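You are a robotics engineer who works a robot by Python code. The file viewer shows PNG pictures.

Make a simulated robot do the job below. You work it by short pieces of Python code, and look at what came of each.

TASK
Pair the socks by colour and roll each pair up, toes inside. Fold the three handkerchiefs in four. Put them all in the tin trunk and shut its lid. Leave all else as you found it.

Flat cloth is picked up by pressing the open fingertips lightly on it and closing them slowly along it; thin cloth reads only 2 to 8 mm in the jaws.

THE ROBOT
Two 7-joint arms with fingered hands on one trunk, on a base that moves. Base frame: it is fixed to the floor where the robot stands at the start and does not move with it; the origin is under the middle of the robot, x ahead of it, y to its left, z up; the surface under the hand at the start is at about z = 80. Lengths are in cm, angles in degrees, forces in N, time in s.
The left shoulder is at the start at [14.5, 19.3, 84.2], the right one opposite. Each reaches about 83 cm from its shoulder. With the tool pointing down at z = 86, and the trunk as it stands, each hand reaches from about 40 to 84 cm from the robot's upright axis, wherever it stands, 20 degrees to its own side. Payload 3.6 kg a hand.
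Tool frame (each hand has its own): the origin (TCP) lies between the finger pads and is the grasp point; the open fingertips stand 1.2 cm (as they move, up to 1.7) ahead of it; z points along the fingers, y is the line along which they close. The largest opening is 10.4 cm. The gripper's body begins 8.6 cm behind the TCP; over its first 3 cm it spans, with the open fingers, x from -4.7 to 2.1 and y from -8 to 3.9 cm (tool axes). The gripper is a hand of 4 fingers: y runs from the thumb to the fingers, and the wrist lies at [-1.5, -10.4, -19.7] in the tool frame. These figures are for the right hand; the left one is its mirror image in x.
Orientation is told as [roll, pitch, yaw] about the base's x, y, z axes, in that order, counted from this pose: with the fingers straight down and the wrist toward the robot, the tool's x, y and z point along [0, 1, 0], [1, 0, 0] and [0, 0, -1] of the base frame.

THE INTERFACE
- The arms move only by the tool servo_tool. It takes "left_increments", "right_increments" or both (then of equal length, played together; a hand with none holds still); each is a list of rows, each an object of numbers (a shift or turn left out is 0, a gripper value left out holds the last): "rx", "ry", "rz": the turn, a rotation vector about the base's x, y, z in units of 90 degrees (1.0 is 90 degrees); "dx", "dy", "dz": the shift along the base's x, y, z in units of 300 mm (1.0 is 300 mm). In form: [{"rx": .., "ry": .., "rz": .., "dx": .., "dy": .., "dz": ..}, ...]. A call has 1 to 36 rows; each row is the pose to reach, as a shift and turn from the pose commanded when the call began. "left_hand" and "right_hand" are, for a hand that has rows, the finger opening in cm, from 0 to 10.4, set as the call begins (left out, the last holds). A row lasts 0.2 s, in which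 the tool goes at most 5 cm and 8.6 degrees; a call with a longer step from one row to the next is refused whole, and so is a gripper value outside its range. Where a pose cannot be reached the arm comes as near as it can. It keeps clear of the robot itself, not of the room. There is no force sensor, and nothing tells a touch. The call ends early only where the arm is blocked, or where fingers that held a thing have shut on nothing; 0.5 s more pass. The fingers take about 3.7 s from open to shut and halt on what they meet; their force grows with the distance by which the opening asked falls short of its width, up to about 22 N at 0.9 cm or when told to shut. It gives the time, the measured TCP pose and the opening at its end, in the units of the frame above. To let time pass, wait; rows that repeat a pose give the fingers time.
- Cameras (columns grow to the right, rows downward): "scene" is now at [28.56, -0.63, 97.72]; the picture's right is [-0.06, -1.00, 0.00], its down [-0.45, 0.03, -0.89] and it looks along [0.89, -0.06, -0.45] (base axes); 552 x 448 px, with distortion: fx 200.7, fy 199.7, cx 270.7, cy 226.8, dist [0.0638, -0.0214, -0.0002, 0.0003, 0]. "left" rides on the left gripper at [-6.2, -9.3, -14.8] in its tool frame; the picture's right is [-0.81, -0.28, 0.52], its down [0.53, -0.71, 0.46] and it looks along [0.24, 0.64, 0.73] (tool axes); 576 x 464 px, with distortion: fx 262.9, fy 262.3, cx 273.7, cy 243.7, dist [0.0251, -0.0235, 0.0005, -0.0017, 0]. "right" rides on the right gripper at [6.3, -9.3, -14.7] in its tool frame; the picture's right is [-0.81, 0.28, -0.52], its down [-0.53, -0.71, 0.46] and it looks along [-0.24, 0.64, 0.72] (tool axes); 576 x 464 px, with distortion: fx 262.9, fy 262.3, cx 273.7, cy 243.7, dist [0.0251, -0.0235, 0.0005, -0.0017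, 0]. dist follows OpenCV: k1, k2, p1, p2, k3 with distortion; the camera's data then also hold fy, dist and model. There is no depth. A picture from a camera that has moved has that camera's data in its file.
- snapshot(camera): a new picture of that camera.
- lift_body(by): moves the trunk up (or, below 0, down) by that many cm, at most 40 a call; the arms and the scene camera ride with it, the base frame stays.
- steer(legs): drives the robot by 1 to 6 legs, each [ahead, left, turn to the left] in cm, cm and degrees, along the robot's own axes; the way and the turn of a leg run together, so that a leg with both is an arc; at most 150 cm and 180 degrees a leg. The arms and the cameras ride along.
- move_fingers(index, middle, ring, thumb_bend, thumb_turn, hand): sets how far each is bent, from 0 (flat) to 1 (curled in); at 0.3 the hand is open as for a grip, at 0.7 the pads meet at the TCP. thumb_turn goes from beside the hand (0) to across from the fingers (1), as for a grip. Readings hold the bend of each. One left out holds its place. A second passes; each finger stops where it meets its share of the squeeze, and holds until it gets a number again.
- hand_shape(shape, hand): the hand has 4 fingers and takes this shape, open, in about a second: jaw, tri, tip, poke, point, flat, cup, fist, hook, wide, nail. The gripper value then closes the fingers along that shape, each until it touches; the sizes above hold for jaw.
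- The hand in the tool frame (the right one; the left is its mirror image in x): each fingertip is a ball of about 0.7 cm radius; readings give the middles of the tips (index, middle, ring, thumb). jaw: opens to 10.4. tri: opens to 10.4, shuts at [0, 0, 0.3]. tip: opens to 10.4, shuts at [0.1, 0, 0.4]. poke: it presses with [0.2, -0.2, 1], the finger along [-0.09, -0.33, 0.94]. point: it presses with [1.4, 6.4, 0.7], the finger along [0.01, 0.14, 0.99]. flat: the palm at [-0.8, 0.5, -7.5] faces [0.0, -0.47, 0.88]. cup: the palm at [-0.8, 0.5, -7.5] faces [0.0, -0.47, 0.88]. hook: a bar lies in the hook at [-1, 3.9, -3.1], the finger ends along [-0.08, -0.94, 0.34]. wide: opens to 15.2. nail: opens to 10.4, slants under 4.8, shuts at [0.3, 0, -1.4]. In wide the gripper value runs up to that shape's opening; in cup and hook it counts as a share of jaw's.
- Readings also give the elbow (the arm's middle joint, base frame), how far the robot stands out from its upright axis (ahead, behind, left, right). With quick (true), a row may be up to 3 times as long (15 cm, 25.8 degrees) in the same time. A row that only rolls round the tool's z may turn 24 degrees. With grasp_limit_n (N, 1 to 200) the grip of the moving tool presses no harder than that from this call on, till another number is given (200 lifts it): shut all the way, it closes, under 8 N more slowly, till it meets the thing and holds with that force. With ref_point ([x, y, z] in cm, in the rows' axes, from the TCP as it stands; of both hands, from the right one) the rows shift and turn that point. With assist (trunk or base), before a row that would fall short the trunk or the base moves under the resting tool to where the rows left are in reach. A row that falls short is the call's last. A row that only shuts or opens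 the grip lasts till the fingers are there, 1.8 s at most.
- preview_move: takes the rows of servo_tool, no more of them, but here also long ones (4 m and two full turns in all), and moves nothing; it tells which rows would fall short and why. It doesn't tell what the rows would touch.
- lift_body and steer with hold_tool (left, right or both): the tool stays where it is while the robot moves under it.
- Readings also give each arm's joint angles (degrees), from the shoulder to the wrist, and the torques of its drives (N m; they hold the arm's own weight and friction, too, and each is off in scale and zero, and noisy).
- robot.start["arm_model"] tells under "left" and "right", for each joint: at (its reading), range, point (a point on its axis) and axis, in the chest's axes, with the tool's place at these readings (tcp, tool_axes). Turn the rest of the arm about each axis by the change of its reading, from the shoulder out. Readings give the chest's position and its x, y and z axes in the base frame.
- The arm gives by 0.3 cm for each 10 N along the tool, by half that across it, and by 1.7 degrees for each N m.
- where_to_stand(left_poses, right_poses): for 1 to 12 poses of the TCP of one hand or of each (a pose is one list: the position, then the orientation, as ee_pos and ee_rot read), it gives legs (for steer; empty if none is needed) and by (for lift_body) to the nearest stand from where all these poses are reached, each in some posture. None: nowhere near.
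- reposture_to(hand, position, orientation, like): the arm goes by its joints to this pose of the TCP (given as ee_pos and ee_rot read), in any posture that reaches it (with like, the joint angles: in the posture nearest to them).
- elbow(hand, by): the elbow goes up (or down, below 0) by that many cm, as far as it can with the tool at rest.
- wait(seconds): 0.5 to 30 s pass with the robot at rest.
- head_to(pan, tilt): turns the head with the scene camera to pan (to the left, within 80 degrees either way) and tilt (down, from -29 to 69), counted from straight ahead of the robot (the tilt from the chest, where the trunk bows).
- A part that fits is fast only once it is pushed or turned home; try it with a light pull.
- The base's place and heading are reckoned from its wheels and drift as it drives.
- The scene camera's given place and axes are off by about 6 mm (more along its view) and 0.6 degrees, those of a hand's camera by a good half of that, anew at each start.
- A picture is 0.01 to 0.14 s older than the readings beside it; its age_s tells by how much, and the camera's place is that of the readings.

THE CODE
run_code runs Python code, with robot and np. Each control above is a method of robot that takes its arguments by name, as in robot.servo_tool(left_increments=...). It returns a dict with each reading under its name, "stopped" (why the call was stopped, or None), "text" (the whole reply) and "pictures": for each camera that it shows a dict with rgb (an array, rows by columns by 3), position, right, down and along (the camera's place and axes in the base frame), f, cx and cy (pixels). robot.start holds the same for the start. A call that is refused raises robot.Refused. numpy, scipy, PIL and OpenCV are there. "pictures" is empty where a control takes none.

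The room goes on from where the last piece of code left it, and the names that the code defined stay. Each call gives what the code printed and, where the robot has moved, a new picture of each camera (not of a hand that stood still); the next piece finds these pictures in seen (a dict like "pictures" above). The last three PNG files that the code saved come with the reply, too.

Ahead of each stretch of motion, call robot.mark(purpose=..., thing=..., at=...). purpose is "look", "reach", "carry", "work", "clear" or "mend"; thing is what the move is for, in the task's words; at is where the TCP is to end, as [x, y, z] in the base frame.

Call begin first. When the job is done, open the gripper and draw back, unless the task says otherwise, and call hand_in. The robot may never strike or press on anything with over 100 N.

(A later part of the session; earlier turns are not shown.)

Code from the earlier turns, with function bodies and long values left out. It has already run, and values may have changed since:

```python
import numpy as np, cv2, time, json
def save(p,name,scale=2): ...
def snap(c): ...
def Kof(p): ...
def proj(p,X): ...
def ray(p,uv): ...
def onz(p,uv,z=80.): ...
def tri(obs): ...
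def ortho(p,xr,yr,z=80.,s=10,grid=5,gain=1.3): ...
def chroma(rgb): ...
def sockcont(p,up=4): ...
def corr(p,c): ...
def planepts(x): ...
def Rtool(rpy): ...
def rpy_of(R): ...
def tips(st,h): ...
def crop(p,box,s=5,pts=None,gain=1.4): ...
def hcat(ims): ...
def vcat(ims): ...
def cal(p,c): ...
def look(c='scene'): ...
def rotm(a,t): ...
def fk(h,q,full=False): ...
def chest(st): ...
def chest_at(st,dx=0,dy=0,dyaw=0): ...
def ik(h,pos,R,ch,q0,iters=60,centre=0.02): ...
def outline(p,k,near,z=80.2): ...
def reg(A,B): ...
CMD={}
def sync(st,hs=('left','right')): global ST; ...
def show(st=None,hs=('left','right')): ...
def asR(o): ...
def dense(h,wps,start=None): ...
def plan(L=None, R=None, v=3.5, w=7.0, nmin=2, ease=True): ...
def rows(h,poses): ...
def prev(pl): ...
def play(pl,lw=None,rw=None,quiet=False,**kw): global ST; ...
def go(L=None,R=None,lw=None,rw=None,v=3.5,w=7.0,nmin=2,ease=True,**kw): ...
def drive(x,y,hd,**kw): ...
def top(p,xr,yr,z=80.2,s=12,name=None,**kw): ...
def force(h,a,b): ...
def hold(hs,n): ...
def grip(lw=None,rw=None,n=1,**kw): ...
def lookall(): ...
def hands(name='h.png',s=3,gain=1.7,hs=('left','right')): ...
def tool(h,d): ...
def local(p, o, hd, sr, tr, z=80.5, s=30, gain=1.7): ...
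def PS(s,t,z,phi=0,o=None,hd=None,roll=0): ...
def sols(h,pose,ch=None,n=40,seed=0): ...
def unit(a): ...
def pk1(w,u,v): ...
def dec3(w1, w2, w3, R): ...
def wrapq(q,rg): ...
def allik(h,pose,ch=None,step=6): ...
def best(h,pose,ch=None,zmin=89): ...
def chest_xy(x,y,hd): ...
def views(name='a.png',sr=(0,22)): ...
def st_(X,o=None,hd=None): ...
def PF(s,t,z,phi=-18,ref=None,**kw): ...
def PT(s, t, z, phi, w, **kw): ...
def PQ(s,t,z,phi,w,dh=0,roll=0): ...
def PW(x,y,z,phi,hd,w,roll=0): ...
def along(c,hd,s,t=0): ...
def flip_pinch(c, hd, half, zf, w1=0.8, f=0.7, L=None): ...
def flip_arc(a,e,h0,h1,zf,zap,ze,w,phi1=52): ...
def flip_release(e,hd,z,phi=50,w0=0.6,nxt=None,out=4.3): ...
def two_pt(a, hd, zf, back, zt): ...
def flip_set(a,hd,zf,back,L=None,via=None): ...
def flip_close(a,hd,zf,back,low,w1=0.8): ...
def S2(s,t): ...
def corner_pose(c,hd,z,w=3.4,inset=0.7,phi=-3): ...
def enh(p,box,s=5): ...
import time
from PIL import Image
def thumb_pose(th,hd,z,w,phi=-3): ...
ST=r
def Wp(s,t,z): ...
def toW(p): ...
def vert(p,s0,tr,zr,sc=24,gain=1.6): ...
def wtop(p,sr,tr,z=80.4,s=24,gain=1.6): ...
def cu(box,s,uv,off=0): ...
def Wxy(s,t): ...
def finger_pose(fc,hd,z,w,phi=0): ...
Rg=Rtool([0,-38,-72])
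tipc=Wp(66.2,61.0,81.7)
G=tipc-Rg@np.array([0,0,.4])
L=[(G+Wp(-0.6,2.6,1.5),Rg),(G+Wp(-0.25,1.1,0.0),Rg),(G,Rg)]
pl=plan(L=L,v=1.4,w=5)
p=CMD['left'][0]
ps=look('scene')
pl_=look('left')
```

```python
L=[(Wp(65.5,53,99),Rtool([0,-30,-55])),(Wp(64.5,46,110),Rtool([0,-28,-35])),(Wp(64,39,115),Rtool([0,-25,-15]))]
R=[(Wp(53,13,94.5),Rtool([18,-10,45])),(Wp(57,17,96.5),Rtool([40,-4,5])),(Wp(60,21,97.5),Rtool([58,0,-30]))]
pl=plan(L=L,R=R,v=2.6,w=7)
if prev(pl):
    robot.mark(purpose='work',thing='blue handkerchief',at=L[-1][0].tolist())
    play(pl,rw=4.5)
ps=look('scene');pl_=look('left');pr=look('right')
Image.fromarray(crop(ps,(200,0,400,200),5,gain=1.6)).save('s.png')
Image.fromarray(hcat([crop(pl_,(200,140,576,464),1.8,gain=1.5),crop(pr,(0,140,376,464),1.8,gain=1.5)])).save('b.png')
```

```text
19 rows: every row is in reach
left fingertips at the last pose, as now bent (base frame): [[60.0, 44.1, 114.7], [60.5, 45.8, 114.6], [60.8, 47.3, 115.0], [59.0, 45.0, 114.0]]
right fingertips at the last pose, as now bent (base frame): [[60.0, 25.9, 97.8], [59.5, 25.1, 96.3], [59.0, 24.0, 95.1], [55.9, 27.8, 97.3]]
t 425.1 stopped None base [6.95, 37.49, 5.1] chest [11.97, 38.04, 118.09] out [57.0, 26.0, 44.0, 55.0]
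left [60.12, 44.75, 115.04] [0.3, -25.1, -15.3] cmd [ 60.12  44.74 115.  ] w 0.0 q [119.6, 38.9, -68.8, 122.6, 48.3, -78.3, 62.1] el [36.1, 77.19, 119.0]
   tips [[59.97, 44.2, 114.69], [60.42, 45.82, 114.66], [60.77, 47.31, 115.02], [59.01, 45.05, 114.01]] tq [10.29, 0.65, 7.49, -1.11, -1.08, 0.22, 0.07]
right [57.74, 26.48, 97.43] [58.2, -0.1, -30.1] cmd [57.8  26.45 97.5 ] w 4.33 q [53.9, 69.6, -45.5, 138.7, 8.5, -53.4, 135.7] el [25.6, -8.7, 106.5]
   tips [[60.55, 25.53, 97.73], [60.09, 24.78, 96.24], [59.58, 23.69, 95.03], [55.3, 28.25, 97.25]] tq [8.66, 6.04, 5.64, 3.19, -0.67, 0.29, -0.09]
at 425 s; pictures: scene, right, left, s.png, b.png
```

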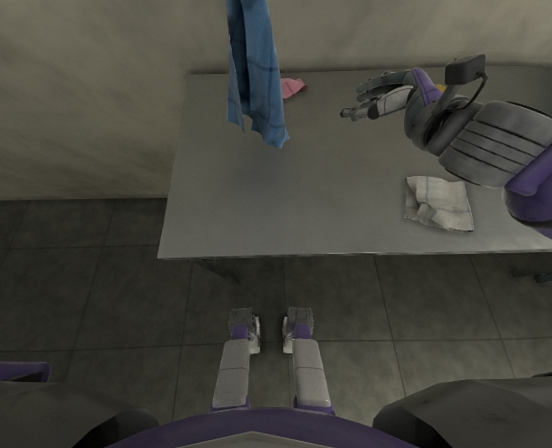

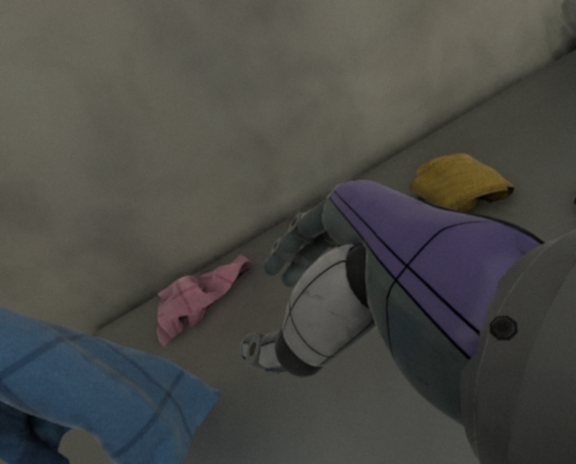

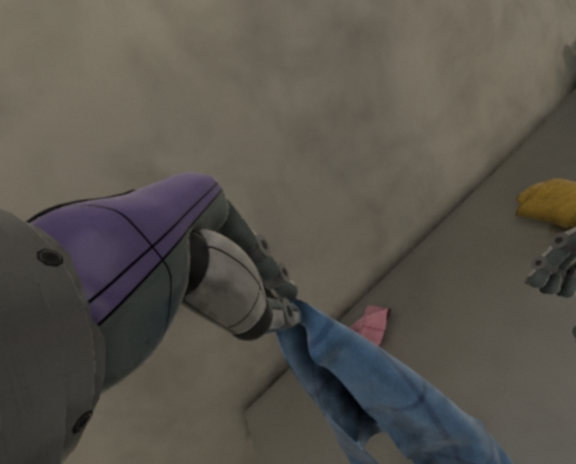

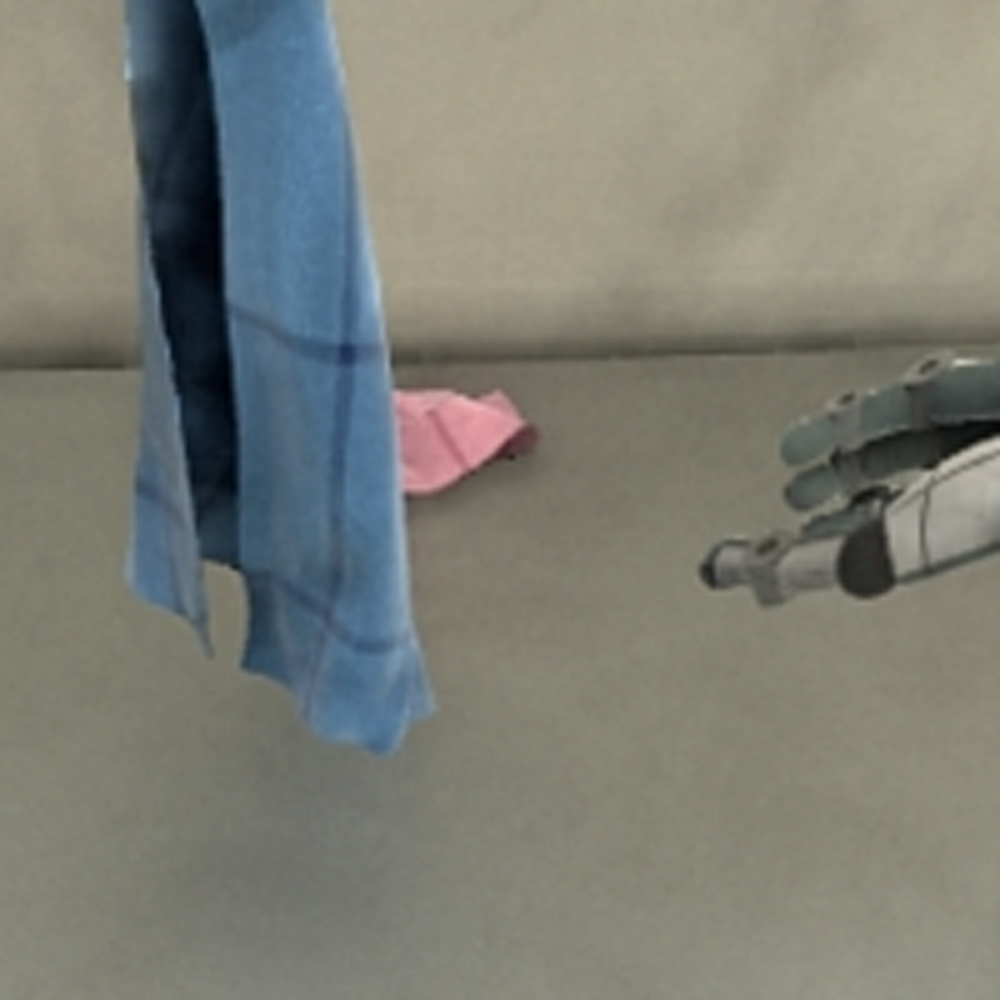

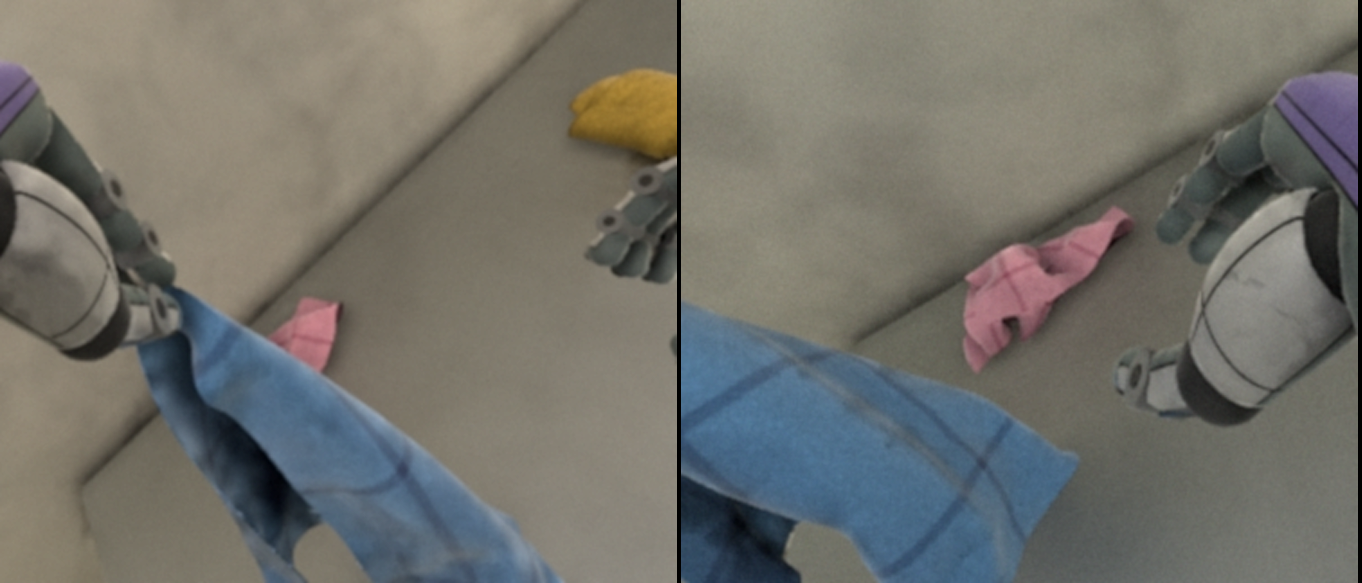

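```python
for nm,a,b in [('P1',(437,712),(1078,458)),('cross',(380,648),(983,464)),('mid',(345,353),(800,358)),('l-end',(414,640),(1008,420))]:
    X,e=tri([(ps,cu((200,0),5,a)),(pr,cu((0,140),1.8,b,681))]);print(nm,toW(X).round(1),np.round(e,2),'dist',np.linalg.norm(X-CMD['left'][0]).round(1))
def enh2(im):
    g=cv2.cvtColor(im,cv2.COLOR_RGB2LAB);g[...,0]=cv2.createCLAHE(3.0,(3,3)).apply(g[...,0]);return cv2.cvtColor(g,cv2.COLOR_LAB2RGB)
Image.fromarray(hcat([enh2(crop(ps,(215,0,305,160),6,gain=1.6)),enh2(crop(pl_,(260,280,520,464),3.2,gain=1.6))])).save('s.png')
Image.fromarray(enh2(crop(pr,(0,290,240,464),4.5,gain=1.6))).save('b.png')
```

```text
P1 [63.6 32.1 84.4] [0.25 0.25] dist 31.3
cross [62.9 35.1 89.2] [0.32 0.32] dist 26.1
mid [64.6 36.5 99.9] [0.02 0.02] dist 15.3
l-end [64.4 33.6 88.8] [0.77 0.77] dist 26.7
at 425 s; pictures: s.png, b.png
```

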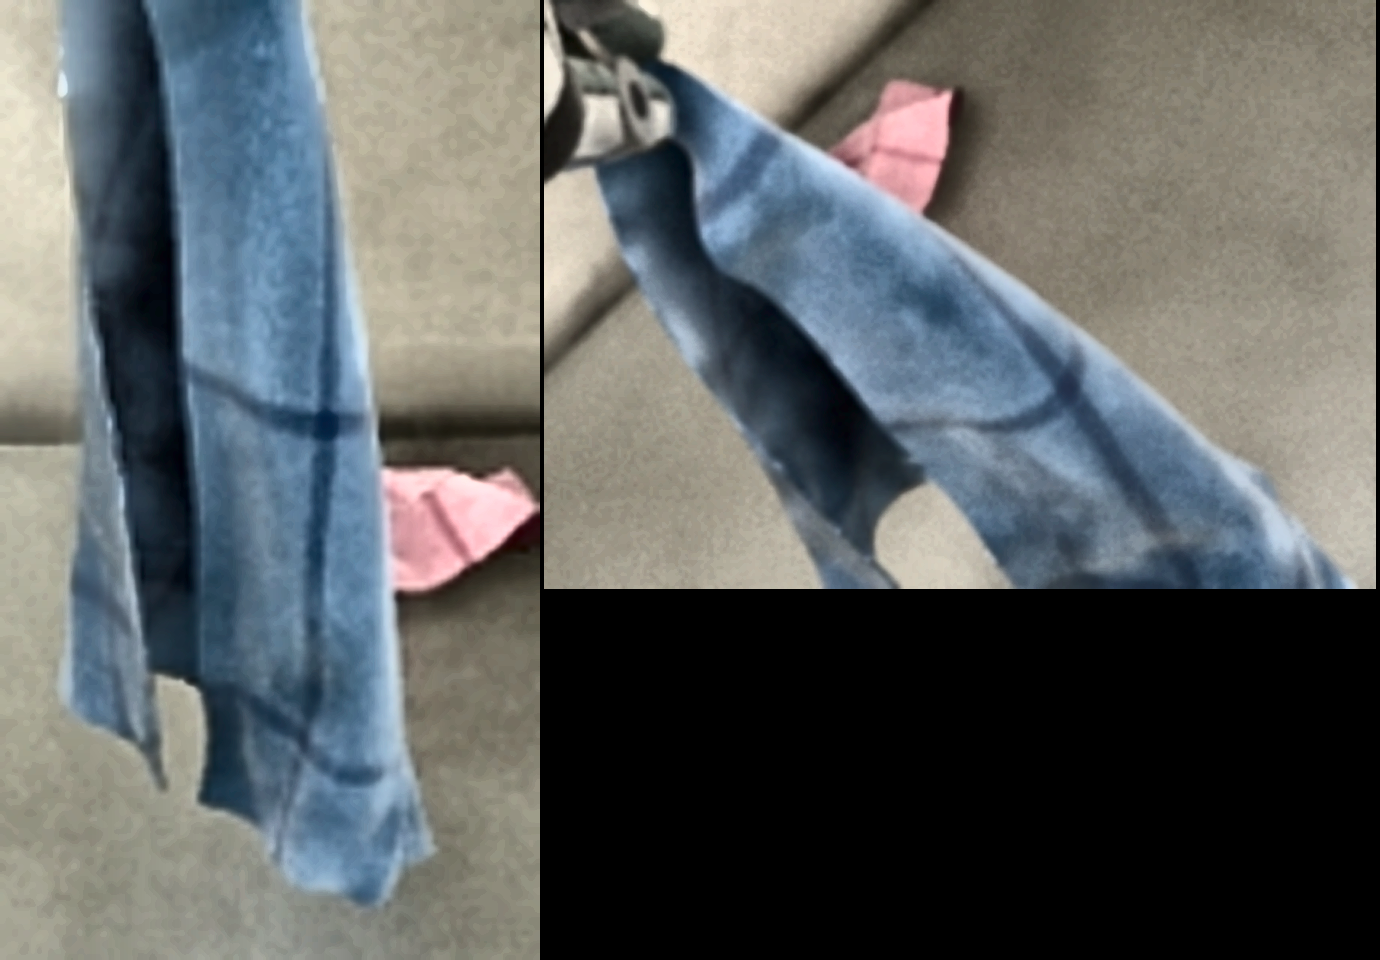

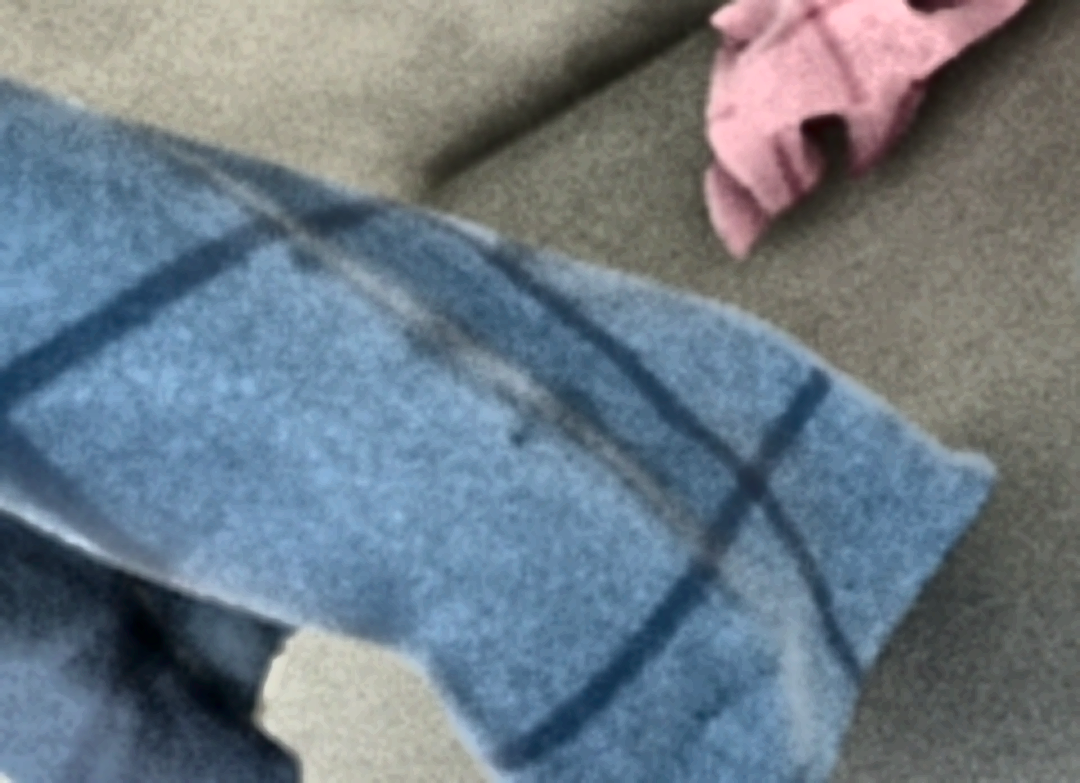

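```python
L=[(Wp(70,37,115),Rtool([0,-18,45]))]
pl=plan(L=L,v=2,w=6)
if prev(pl):
    robot.mark(purpose='work',thing='blue handkerchief',at=L[-1][0].tolist())
    play(pl)
time.sleep(1.5)
ps=look('scene');pl_=look('left');pr=look('right')
Image.fromarray(enh2(crop(ps,(220,0,340,160),6,gain=1.6))).save('s.png')
Image.fromarray(hcat([enh2(crop(pl_,(260,260,520,464),2.6,gain=1.5)),enh2(crop(pr,(0,260,260,464),2.6,gain=1.5))])).save('b.png')
```

```text
13 rows: every row is in reach
left fingertips at the last pose, as now bent (base frame): [[66.7, 42.9, 114.7], [65.5, 44.1, 114.6], [64.4, 45.2, 115.0], [65.4, 42.4, 114.2]]
t 431.2 stopped None base [6.95, 37.49, 5.1] chest [11.97, 38.03, 118.1] out [62.0, 26.0, 26.0, 55.0]
left [66.29, 43.26, 115.02] [-0.2, -18.2, 45.1] cmd [ 66.28  43.31 115.  ] w 0.0 q [139.0, 3.2, -93.4, 78.1, 57.8, -111.2, 102.7] el [41.2, 58.9, 128.3]
   tips [[66.66, 42.82, 114.68], [65.48, 44.02, 114.64], [64.39, 45.09, 114.99], [65.4, 42.35, 114.14]] tq [13.6, 1.87, 5.99, -1.54, -1.0, -0.16, -0.08]
at 433 s; pictures: scene, left, s.png, b.png
```

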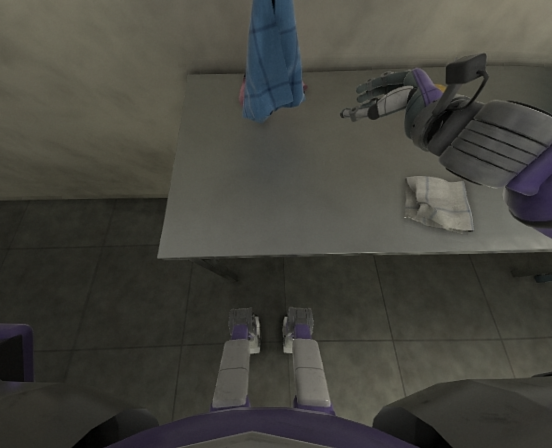

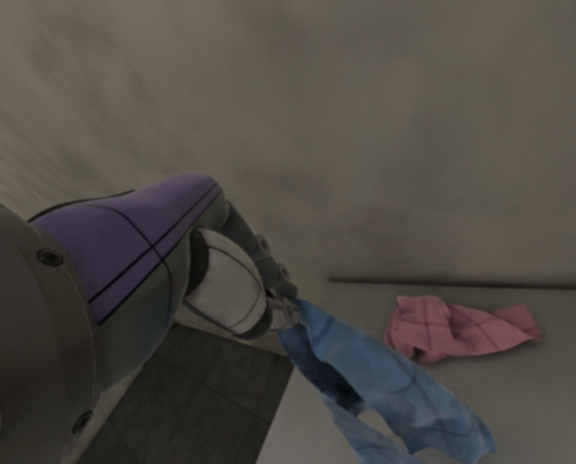

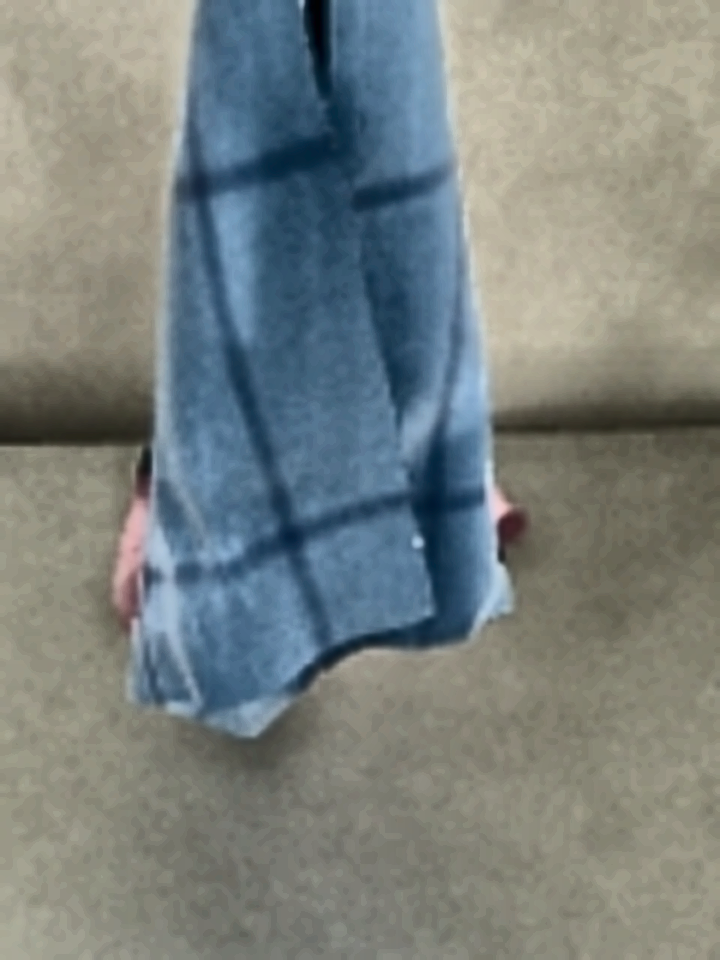

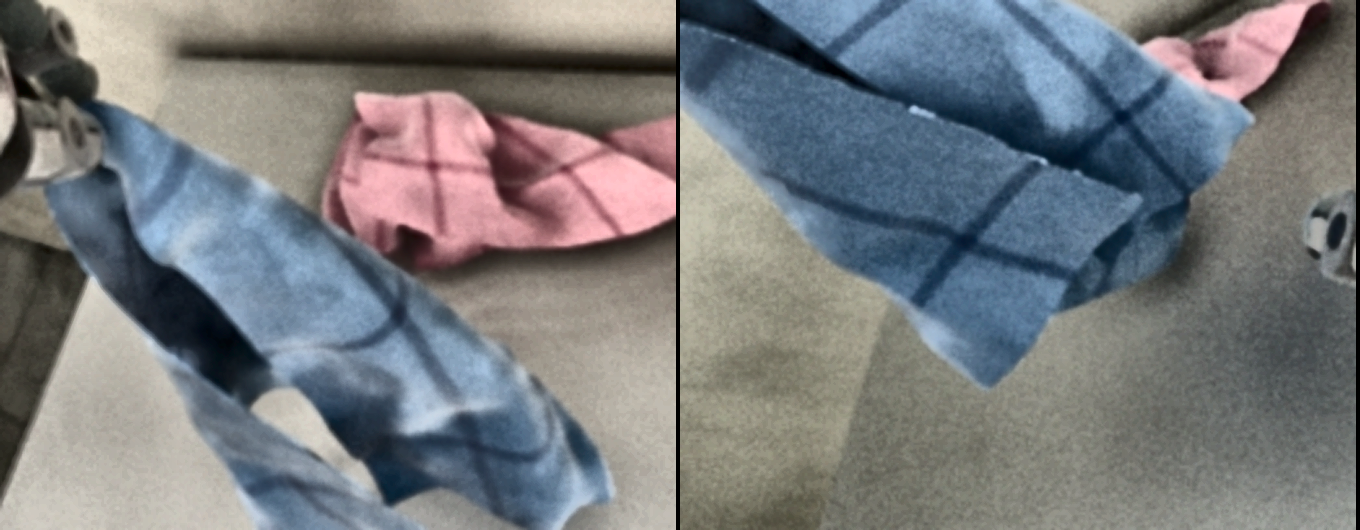

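```python
Q={}
for nm,a,b in [('corner',(433,615),(1142,197)),('cross',(292,540),(965,243)),('edge4',(410,497),(1040,160)),('bot4',(330,645),(1075,275)),('fold',(135,700),(990,388)),('C',(513,612),(1253,120))]:
    X,e=tri([(ps,cu((220,0),6,a)),(pr,cu((0,260),2.6,b,680))]);Q[nm]=X;print(nm,toW(X).round(1),np.round(e,2),'dist',np.linalg.norm(X-CMD['left'][0]).round(1))
```

```text
corner [66.1 31.6 92.8] [0.03 0.03] dist 23.2
cross [65.5 36.6 95.7] [0.1 0.1] dist 19.8
edge4 [66.  32.7 96.8] [0.04 0.04] dist 19.1
bot4 [65.4 35.2 92. ] [0.18 0.18] dist 23.6
fold [66.2 42.7 88.5] [0.65 0.65] dist 27.4
C [69.9 28.  89.9] [0.06 0.06] dist 26.6
at 433 s; pictures: none, as the robot has not moved
```

```python
Rg=Rtool([72,0,-8])
tipc=Wp(65.75,33.9,94.3);G=tipc-Rg@np.array([0,0,.4])
R=[(G+Wp(-0.6,-5.5,1.0),Rg),(G+Wp(0,-2.5,0.3),Rg),(G,Rg)]
pl=plan(R=R,v=1.6,w=6)
if prev(pl):
    robot.mark(purpose='reach',thing='blue handkerchief',at=G.tolist())
    play(pl,rw=3.4,grasp_limit_n=200)
ims=[crop(look('right'),(160,200,380,420),3,gain=1.7),crop(look('scene'),(240,50,350,160),6,gain=1.7)]
Image.fromarray(hcat(ims)).save('h.png')
```

```text
12 rows: every row is in reach
right fingertips at the last pose, as now bent (base frame): [[65.1, 39.6, 94.9], [65.1, 39.1, 93.2], [65.0, 38.2, 91.7], [59.3, 40.2, 94.3]]
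t 435.8 stopped None base [6.95, 37.49, 5.1] chest [11.97, 38.04, 118.06] out [62.0, 26.0, 26.0, 49.0]
right [62.15, 39.41, 94.42] [72.1, -0.1, -8.2] cmd [62.28 39.45 94.42] w 3.46 q [63.3, 48.6, -56.3, 112.6, 13.3, -21.7, 122.4] el [31.8, -1.3, 99.7]
   tips [[64.65, 39.58, 94.88], [64.51, 39.09, 93.24], [64.47, 38.22, 91.74], [59.91, 40.05, 94.28]] tq [11.38, 3.22, 6.44, 3.82, -0.16, 0.68, -0.07]
at 436 s; pictures: scene, right, h.png
```

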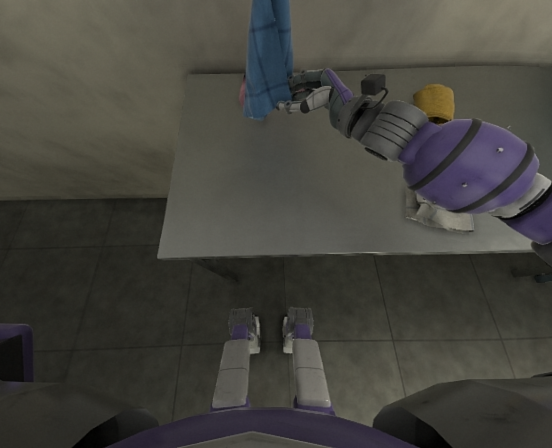

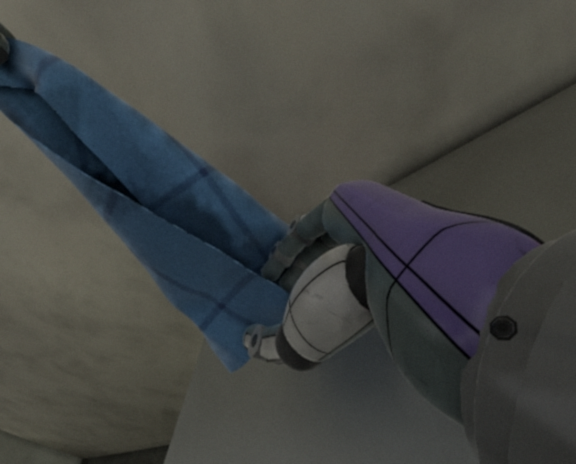

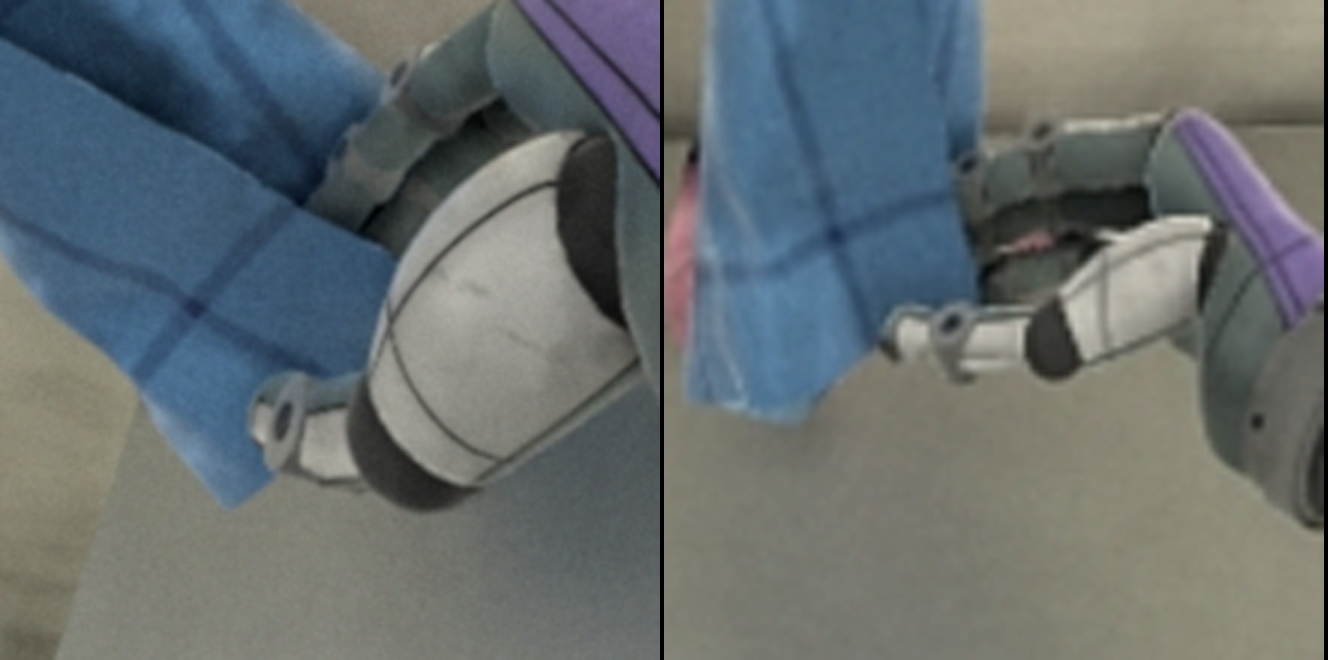

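```python
grip(rw=0,n=3,grasp_limit_n=12)
print('dist',np.linalg.norm(CMD['left'][0]-CMD['right'][0]))
L=[(Wp(66.5,41,112),Rtool([0,-10,32])),(Wp(62,43.5,107),Rtool([0,0,20]))]
R=[(Wp(64,26.5,99),Rtool([38,0,0])),(Wp(62,24,107),Rtool([3,0,5.3]))]
pl=plan(L=L,R=R,v=2.2,w=6)
print([round(float(np.linalg.norm(a[0]-b_[0])),1) for a,b_ in zip(pl['left'],pl['right'])])
if prev(pl):
    robot.mark(purpose='work',thing='blue handkerchief',at=R[-1][0].tolist())
    play(pl)
Image.fromarray(enh2(crop(look('scene'),(180,0,400,200),4.5,gain=1.6))).save('s.png')
Image.fromarray(hcat([enh2(crop(look(c),b,1.8,gain=1.5)) for c,b in(('left',(200,100,576,464)),('right',(0,100,376,464)))])).save('b.png')
```

```text
t 439.3 stopped None base [6.95, 37.49, 5.1] chest [11.98, 38.04, 118.06] out [62.0, 26.0, 26.0, 49.0]
right [62.16, 39.42, 94.39] [72.1, 0.0, -8.2] cmd [62.28 39.45 94.42] w 0.0 q [63.2, 48.6, -56.2, 112.5, 13.5, -21.7, 122.2] el [31.8, -1.3, 99.7]
   tips [[62.7, 40.0, 94.96], [62.16, 39.53, 93.22], [61.93, 38.63, 91.64], [61.46, 39.84, 94.42]] tq [11.82, 3.68, 6.18, 4.19, -0.22, 0.72, -0.02]
dist 21.31301069552807
[21.2, 20.9, 20.5, 20.3, 20.1, 19.9, 19.6, 19.4, 19.2, 19.1, 19.1, 19.2, 19.4, 19.5]
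14 rows: every row is in reach
left fingertips at the last pose, as now bent (base frame): [[57.8, 48.4, 106.7], [57.3, 50.0, 106.6], [56.8, 51.5, 107.0], [56.3, 48.5, 106.6]]
right fingertips at the last pose, as now bent (base frame): [[59.8, 30.4, 106.6], [59.5, 28.6, 106.4], [59.6, 26.8, 106.7], [58.6, 29.7, 106.6]]
t 442.7 stopped None base [6.95, 37.49, 5.1] chest [11.97, 38.05, 118.04] out [56.0, 26.0, 39.0, 48.0]
left [57.67, 49.0, 107.04] [0.0, 0.2, 20.0] cmd [ 57.72  49.04 107.  ] w 0.0 q [137.7, 32.0, -94.6, 112.5, 71.0, -91.9, 94.0] el [37.0, 73.9, 126.3]
   tips [[57.72, 48.41, 106.73], [57.15, 49.99, 106.69], [56.72, 51.46, 107.03], [56.28, 48.48, 106.61]] tq [11.43, 0.44, 7.01, -2.35, -0.98, -0.06, -0.04]
right [59.42, 29.6, 106.96] [2.9, 0.0, 5.3] cmd [ 59.52  29.62 107.  ] w 0.0 q [125.9, 49.2, -81.0, 118.5, 68.1, -85.2, 70.0] el [39.7, -0.5, 120.7]
   tips [[59.81, 30.36, 106.43], [59.56, 28.51, 106.48], [59.57, 26.74, 106.74], [58.69, 29.61, 106.56]] tq [13.65, -0.81, 6.59, -1.22, -0.42, 0.34, -0.05]
at 443 s; pictures: scene, right, left, s.png, b.png
```

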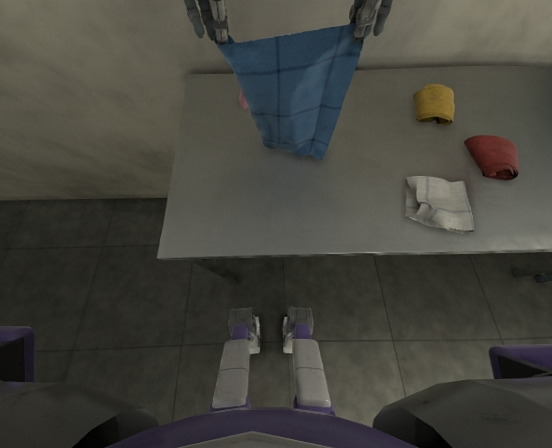

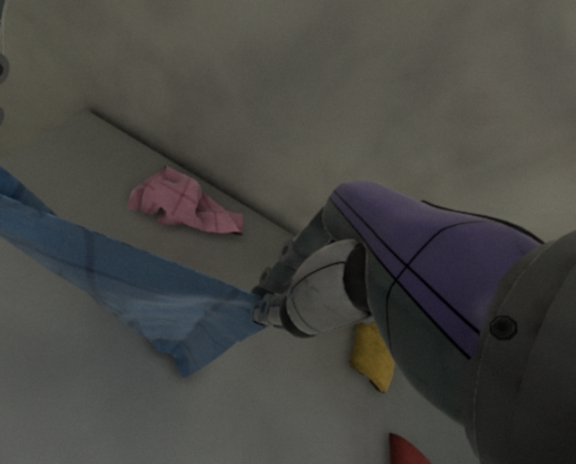

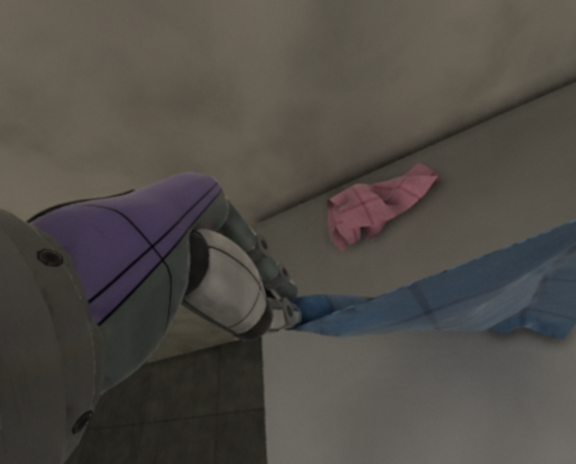

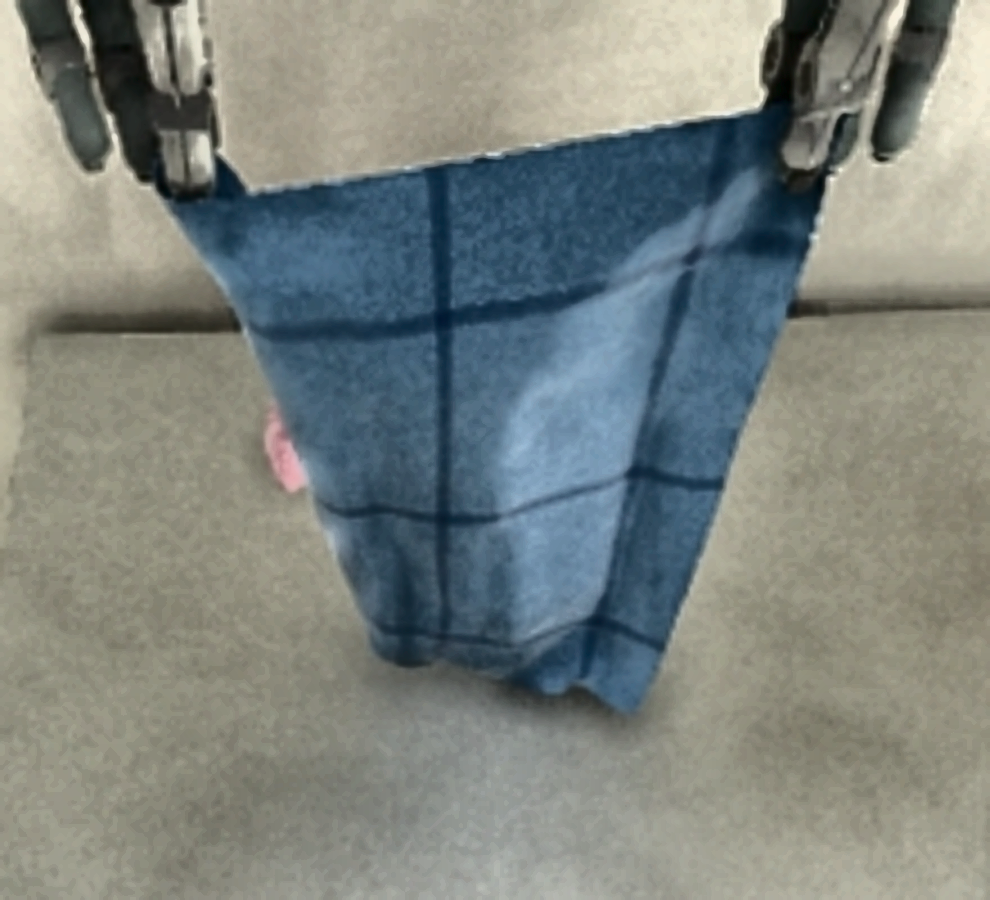

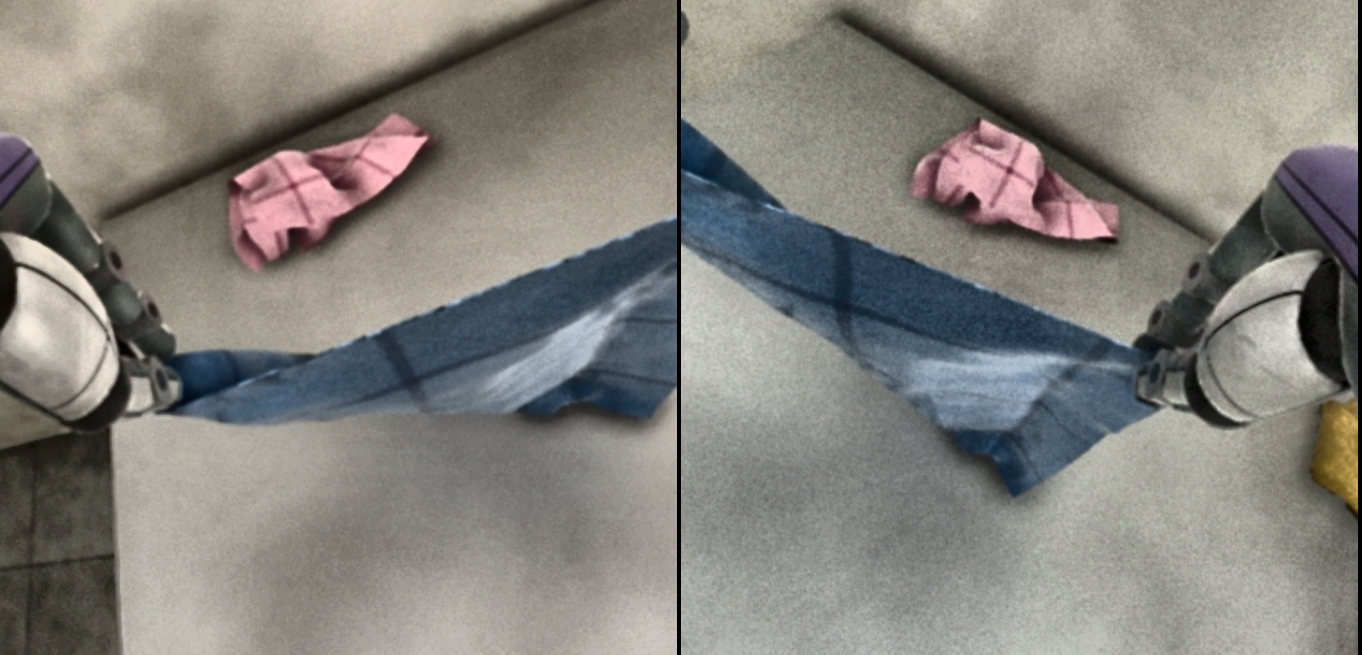

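```python
L=[(Wp(62,44,102.5),Rtool([-30,0,20])),(Wp(62,43.5,98.5),Rtool([-55,0,20]))]
R=[(Wp(63,28,111.5),Rtool([-8,-8,5.3])),(Wp(64,33,115),Rtool([-20,-15,5.3]))]
pl=plan(L=L,R=R,v=2.2,w=6)
print([round(float(np.linalg.norm(a[0]-b_[0])),1) for a,b_ in zip(pl['left'],pl['right'])])
if prev(pl):
    robot.mark(purpose='mend',thing='blue handkerchief',at=Wp(60,52,97).tolist())
    play(pl)
    grip(lw=3.5,n=1,grasp_limit_n=200,quiet=True)
    go(L=[(Wp(60.5,52,97.5),Rtool([-68,0,22]))],v=2.0)
time.sleep(1.5)
ps=look('scene');pl_=look('left');pr=look('right')
Image.fromarray(enh2(crop(ps,(200,0,360,180),5,gain=1.6))).save('s.png')
Image.fromarray(hcat([enh2(crop(pl_,(260,200,576,464),2.2,gain=1.5)),enh2(crop(pr,(40,200,330,464),2.2,gain=1.5))])).save('b.png')
```

```text
[19.4, 19.2, 18.9, 18.6, 18.4, 18.4, 18.4, 18.5, 18.8, 19.1, 19.5, 19.7]
12 rows: every row is in reach
left fingertips at the last pose, as now bent (base frame): [[57.8, 48.4, 98.8], [57.5, 49.3, 97.4], [57.2, 50.5, 96.3], [56.4, 48.2, 98.3]]
right fingertips at the last pose, as now bent (base frame): [[61.1, 39.3, 114.4], [60.7, 37.6, 115.0], [60.5, 36.1, 115.8], [60.0, 38.7, 114.4]]
t 446.4 stopped None base [6.95, 37.49, 5.1] chest [11.97, 38.04, 118.11] out [57.0, 26.0, 52.0, 32.0]
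left [57.69, 49.05, 98.53] [-55.1, 0.1, 19.8] cmd [57.72 49.04 98.5 ] w 0.0 q [100.3, 62.5, -87.8, 128.0, 23.6, -38.2, 128.8] el [25.7, 85.1, 112.1]
   tips [[57.9, 48.49, 98.85], [57.43, 49.33, 97.42], [57.13, 50.45, 96.36], [56.38, 48.18, 98.34]] tq [8.51, 2.55, 6.18, 0.75, -0.53, 0.14, -0.1]
right [60.6, 38.8, 114.91] [-20.0, -15.2, 5.3] cmd [ 60.68  38.77 115.  ] w 0.0 q [142.4, 19.8, -91.8, 107.6, 59.7, -103.3, 76.6] el [43.8, 13.8, 129.7]
   tips [[61.2, 39.31, 114.29], [60.61, 37.6, 114.88], [60.51, 36.06, 115.76], [60.01, 38.66, 114.34]] tq [16.04, 0.51, 6.31, -2.65, -1.01, -0.42, 0.1]
t 449.5 stopped None base [6.95, 37.49, 5.1] chest [11.97, 38.04, 118.11] out [57.0, 26.0, 56.0, 32.0]
left [55.46, 57.35, 97.45] [-67.9, -0.2, 21.9] cmd [55.44 57.37 97.5 ] w 3.47 q [73.9, 77.6, -70.3, 124.9, -4.5, -13.9, 153.4] el [16.6, 87.8, 111.4]
   tips [[57.92, 57.67, 97.91], [57.76, 58.29, 96.35], [57.35, 59.28, 94.97], [53.12, 56.18, 97.35]] tq [6.8, 6.05, 6.66, 0.78, -0.29, 0.1, -0.07]
at 450 s; pictures: scene, right, left, s.png, b.png
```

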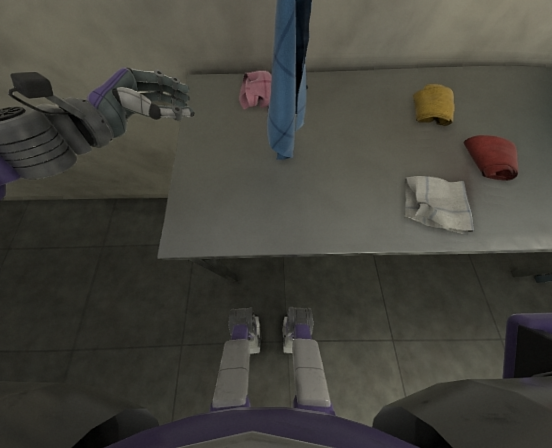

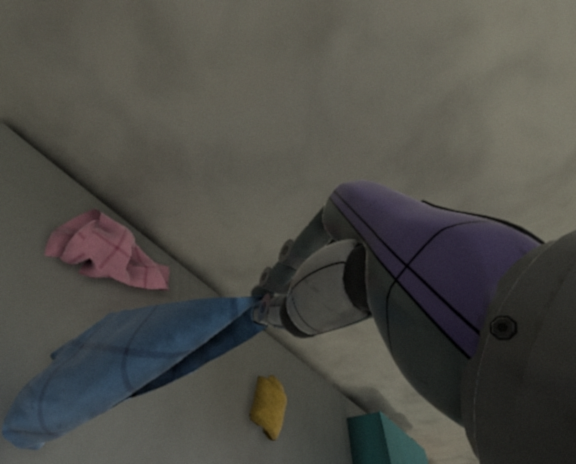

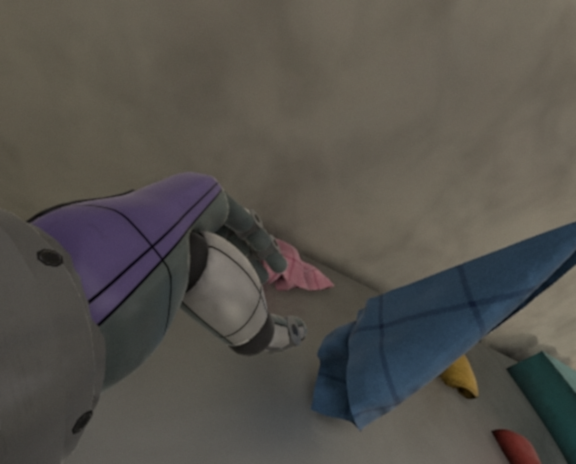

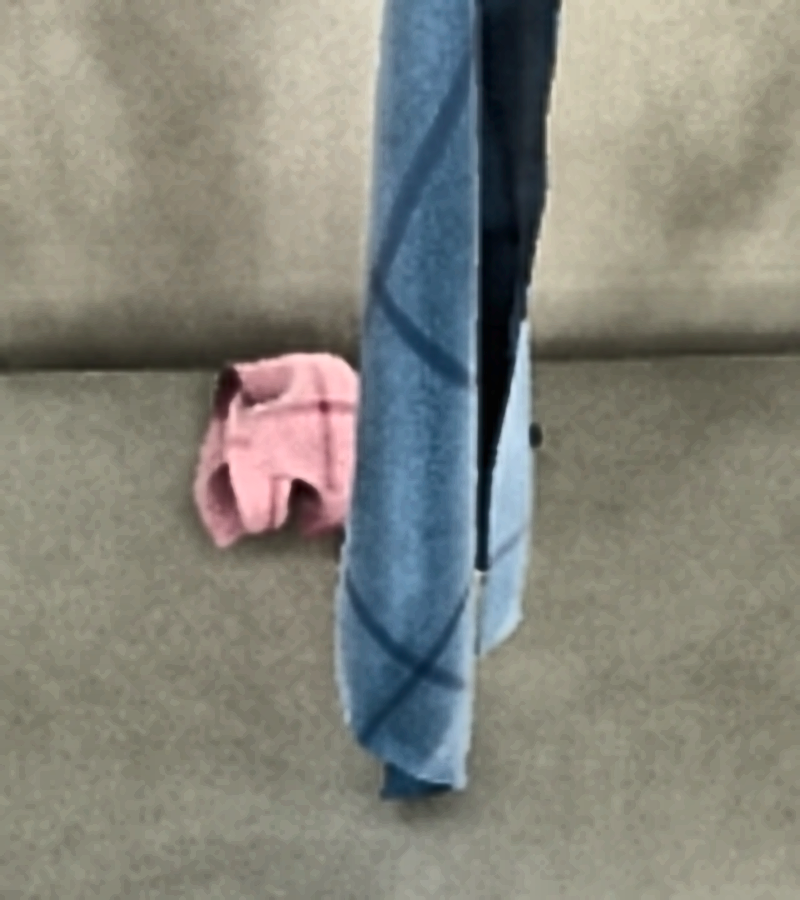

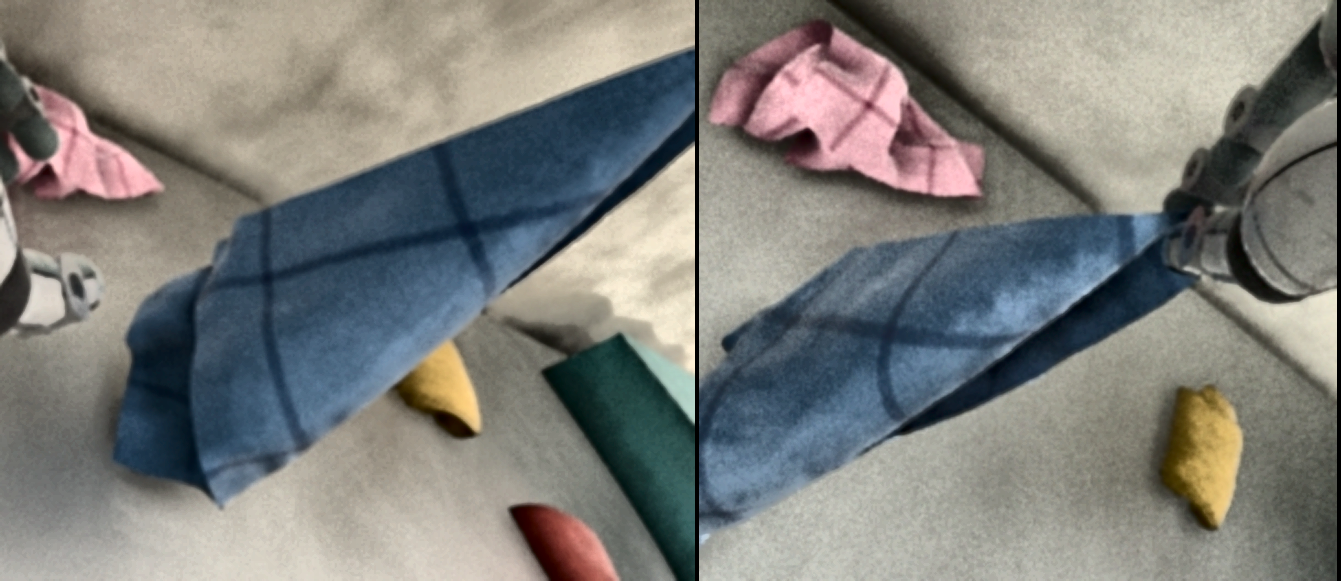

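```python
for nm,a,b in [('cross',(268,275),(800,322)),('cross2',(465,228),(890,337)),('e2',(440,145),(955,232)),('corner',(240,215),(725,345)),('corner?',(240,215),(850,250)),('c2',(220,243),(725,345))]:
    X,e=tri([(pl_,cu((260,200),2.2,a)),(pr,cu((40,200),2.2,b,699))]);Q[nm]=X;print(nm,toW(X).round(1),np.round(e,2),'dist',np.linalg.norm(X-CMD['right'][0]).round(1))
X,e=tri([(pl_,cu((260,200),2.2,(222,507))),(ps,cu((200,0),5,(464,785)))]);print('near tip',toW(X).round(1),e)
Image.fromarray(hcat([enh2(crop(pl_,(300,270,420,440),5,gain=1.7)),enh2(crop(pr,(0,280,150,450),5,gain=1.7))])).save('b.png')
print(toW(pl_['position']),toW(pr['position']))
```

```text
cross [65.2 35.8 94.9] [0.16 0.16] dist 20.3
cross2 [ 62.4  35.4 103.5] [0.19 0.19] dist 11.9
e2 [ 66.   35.6 104.8] [0.06 0.06] dist 10.7
corner [64.  39.2 97. ] [1.97 1.97] dist 19.1
corner? [69.2 35.7 94.7] [0.2 0.2] dist 21.1
c2 [64.4 38.5 94.9] [1.6 1.6] dist 20.9
near tip [58.9 30.9 84.2] [0.05 0.05]
[ 48.3039443   60.55687331 108.74094092] [ 52.35842266  43.6470288  124.25373484]
at 450 s; pictures: b.png
```

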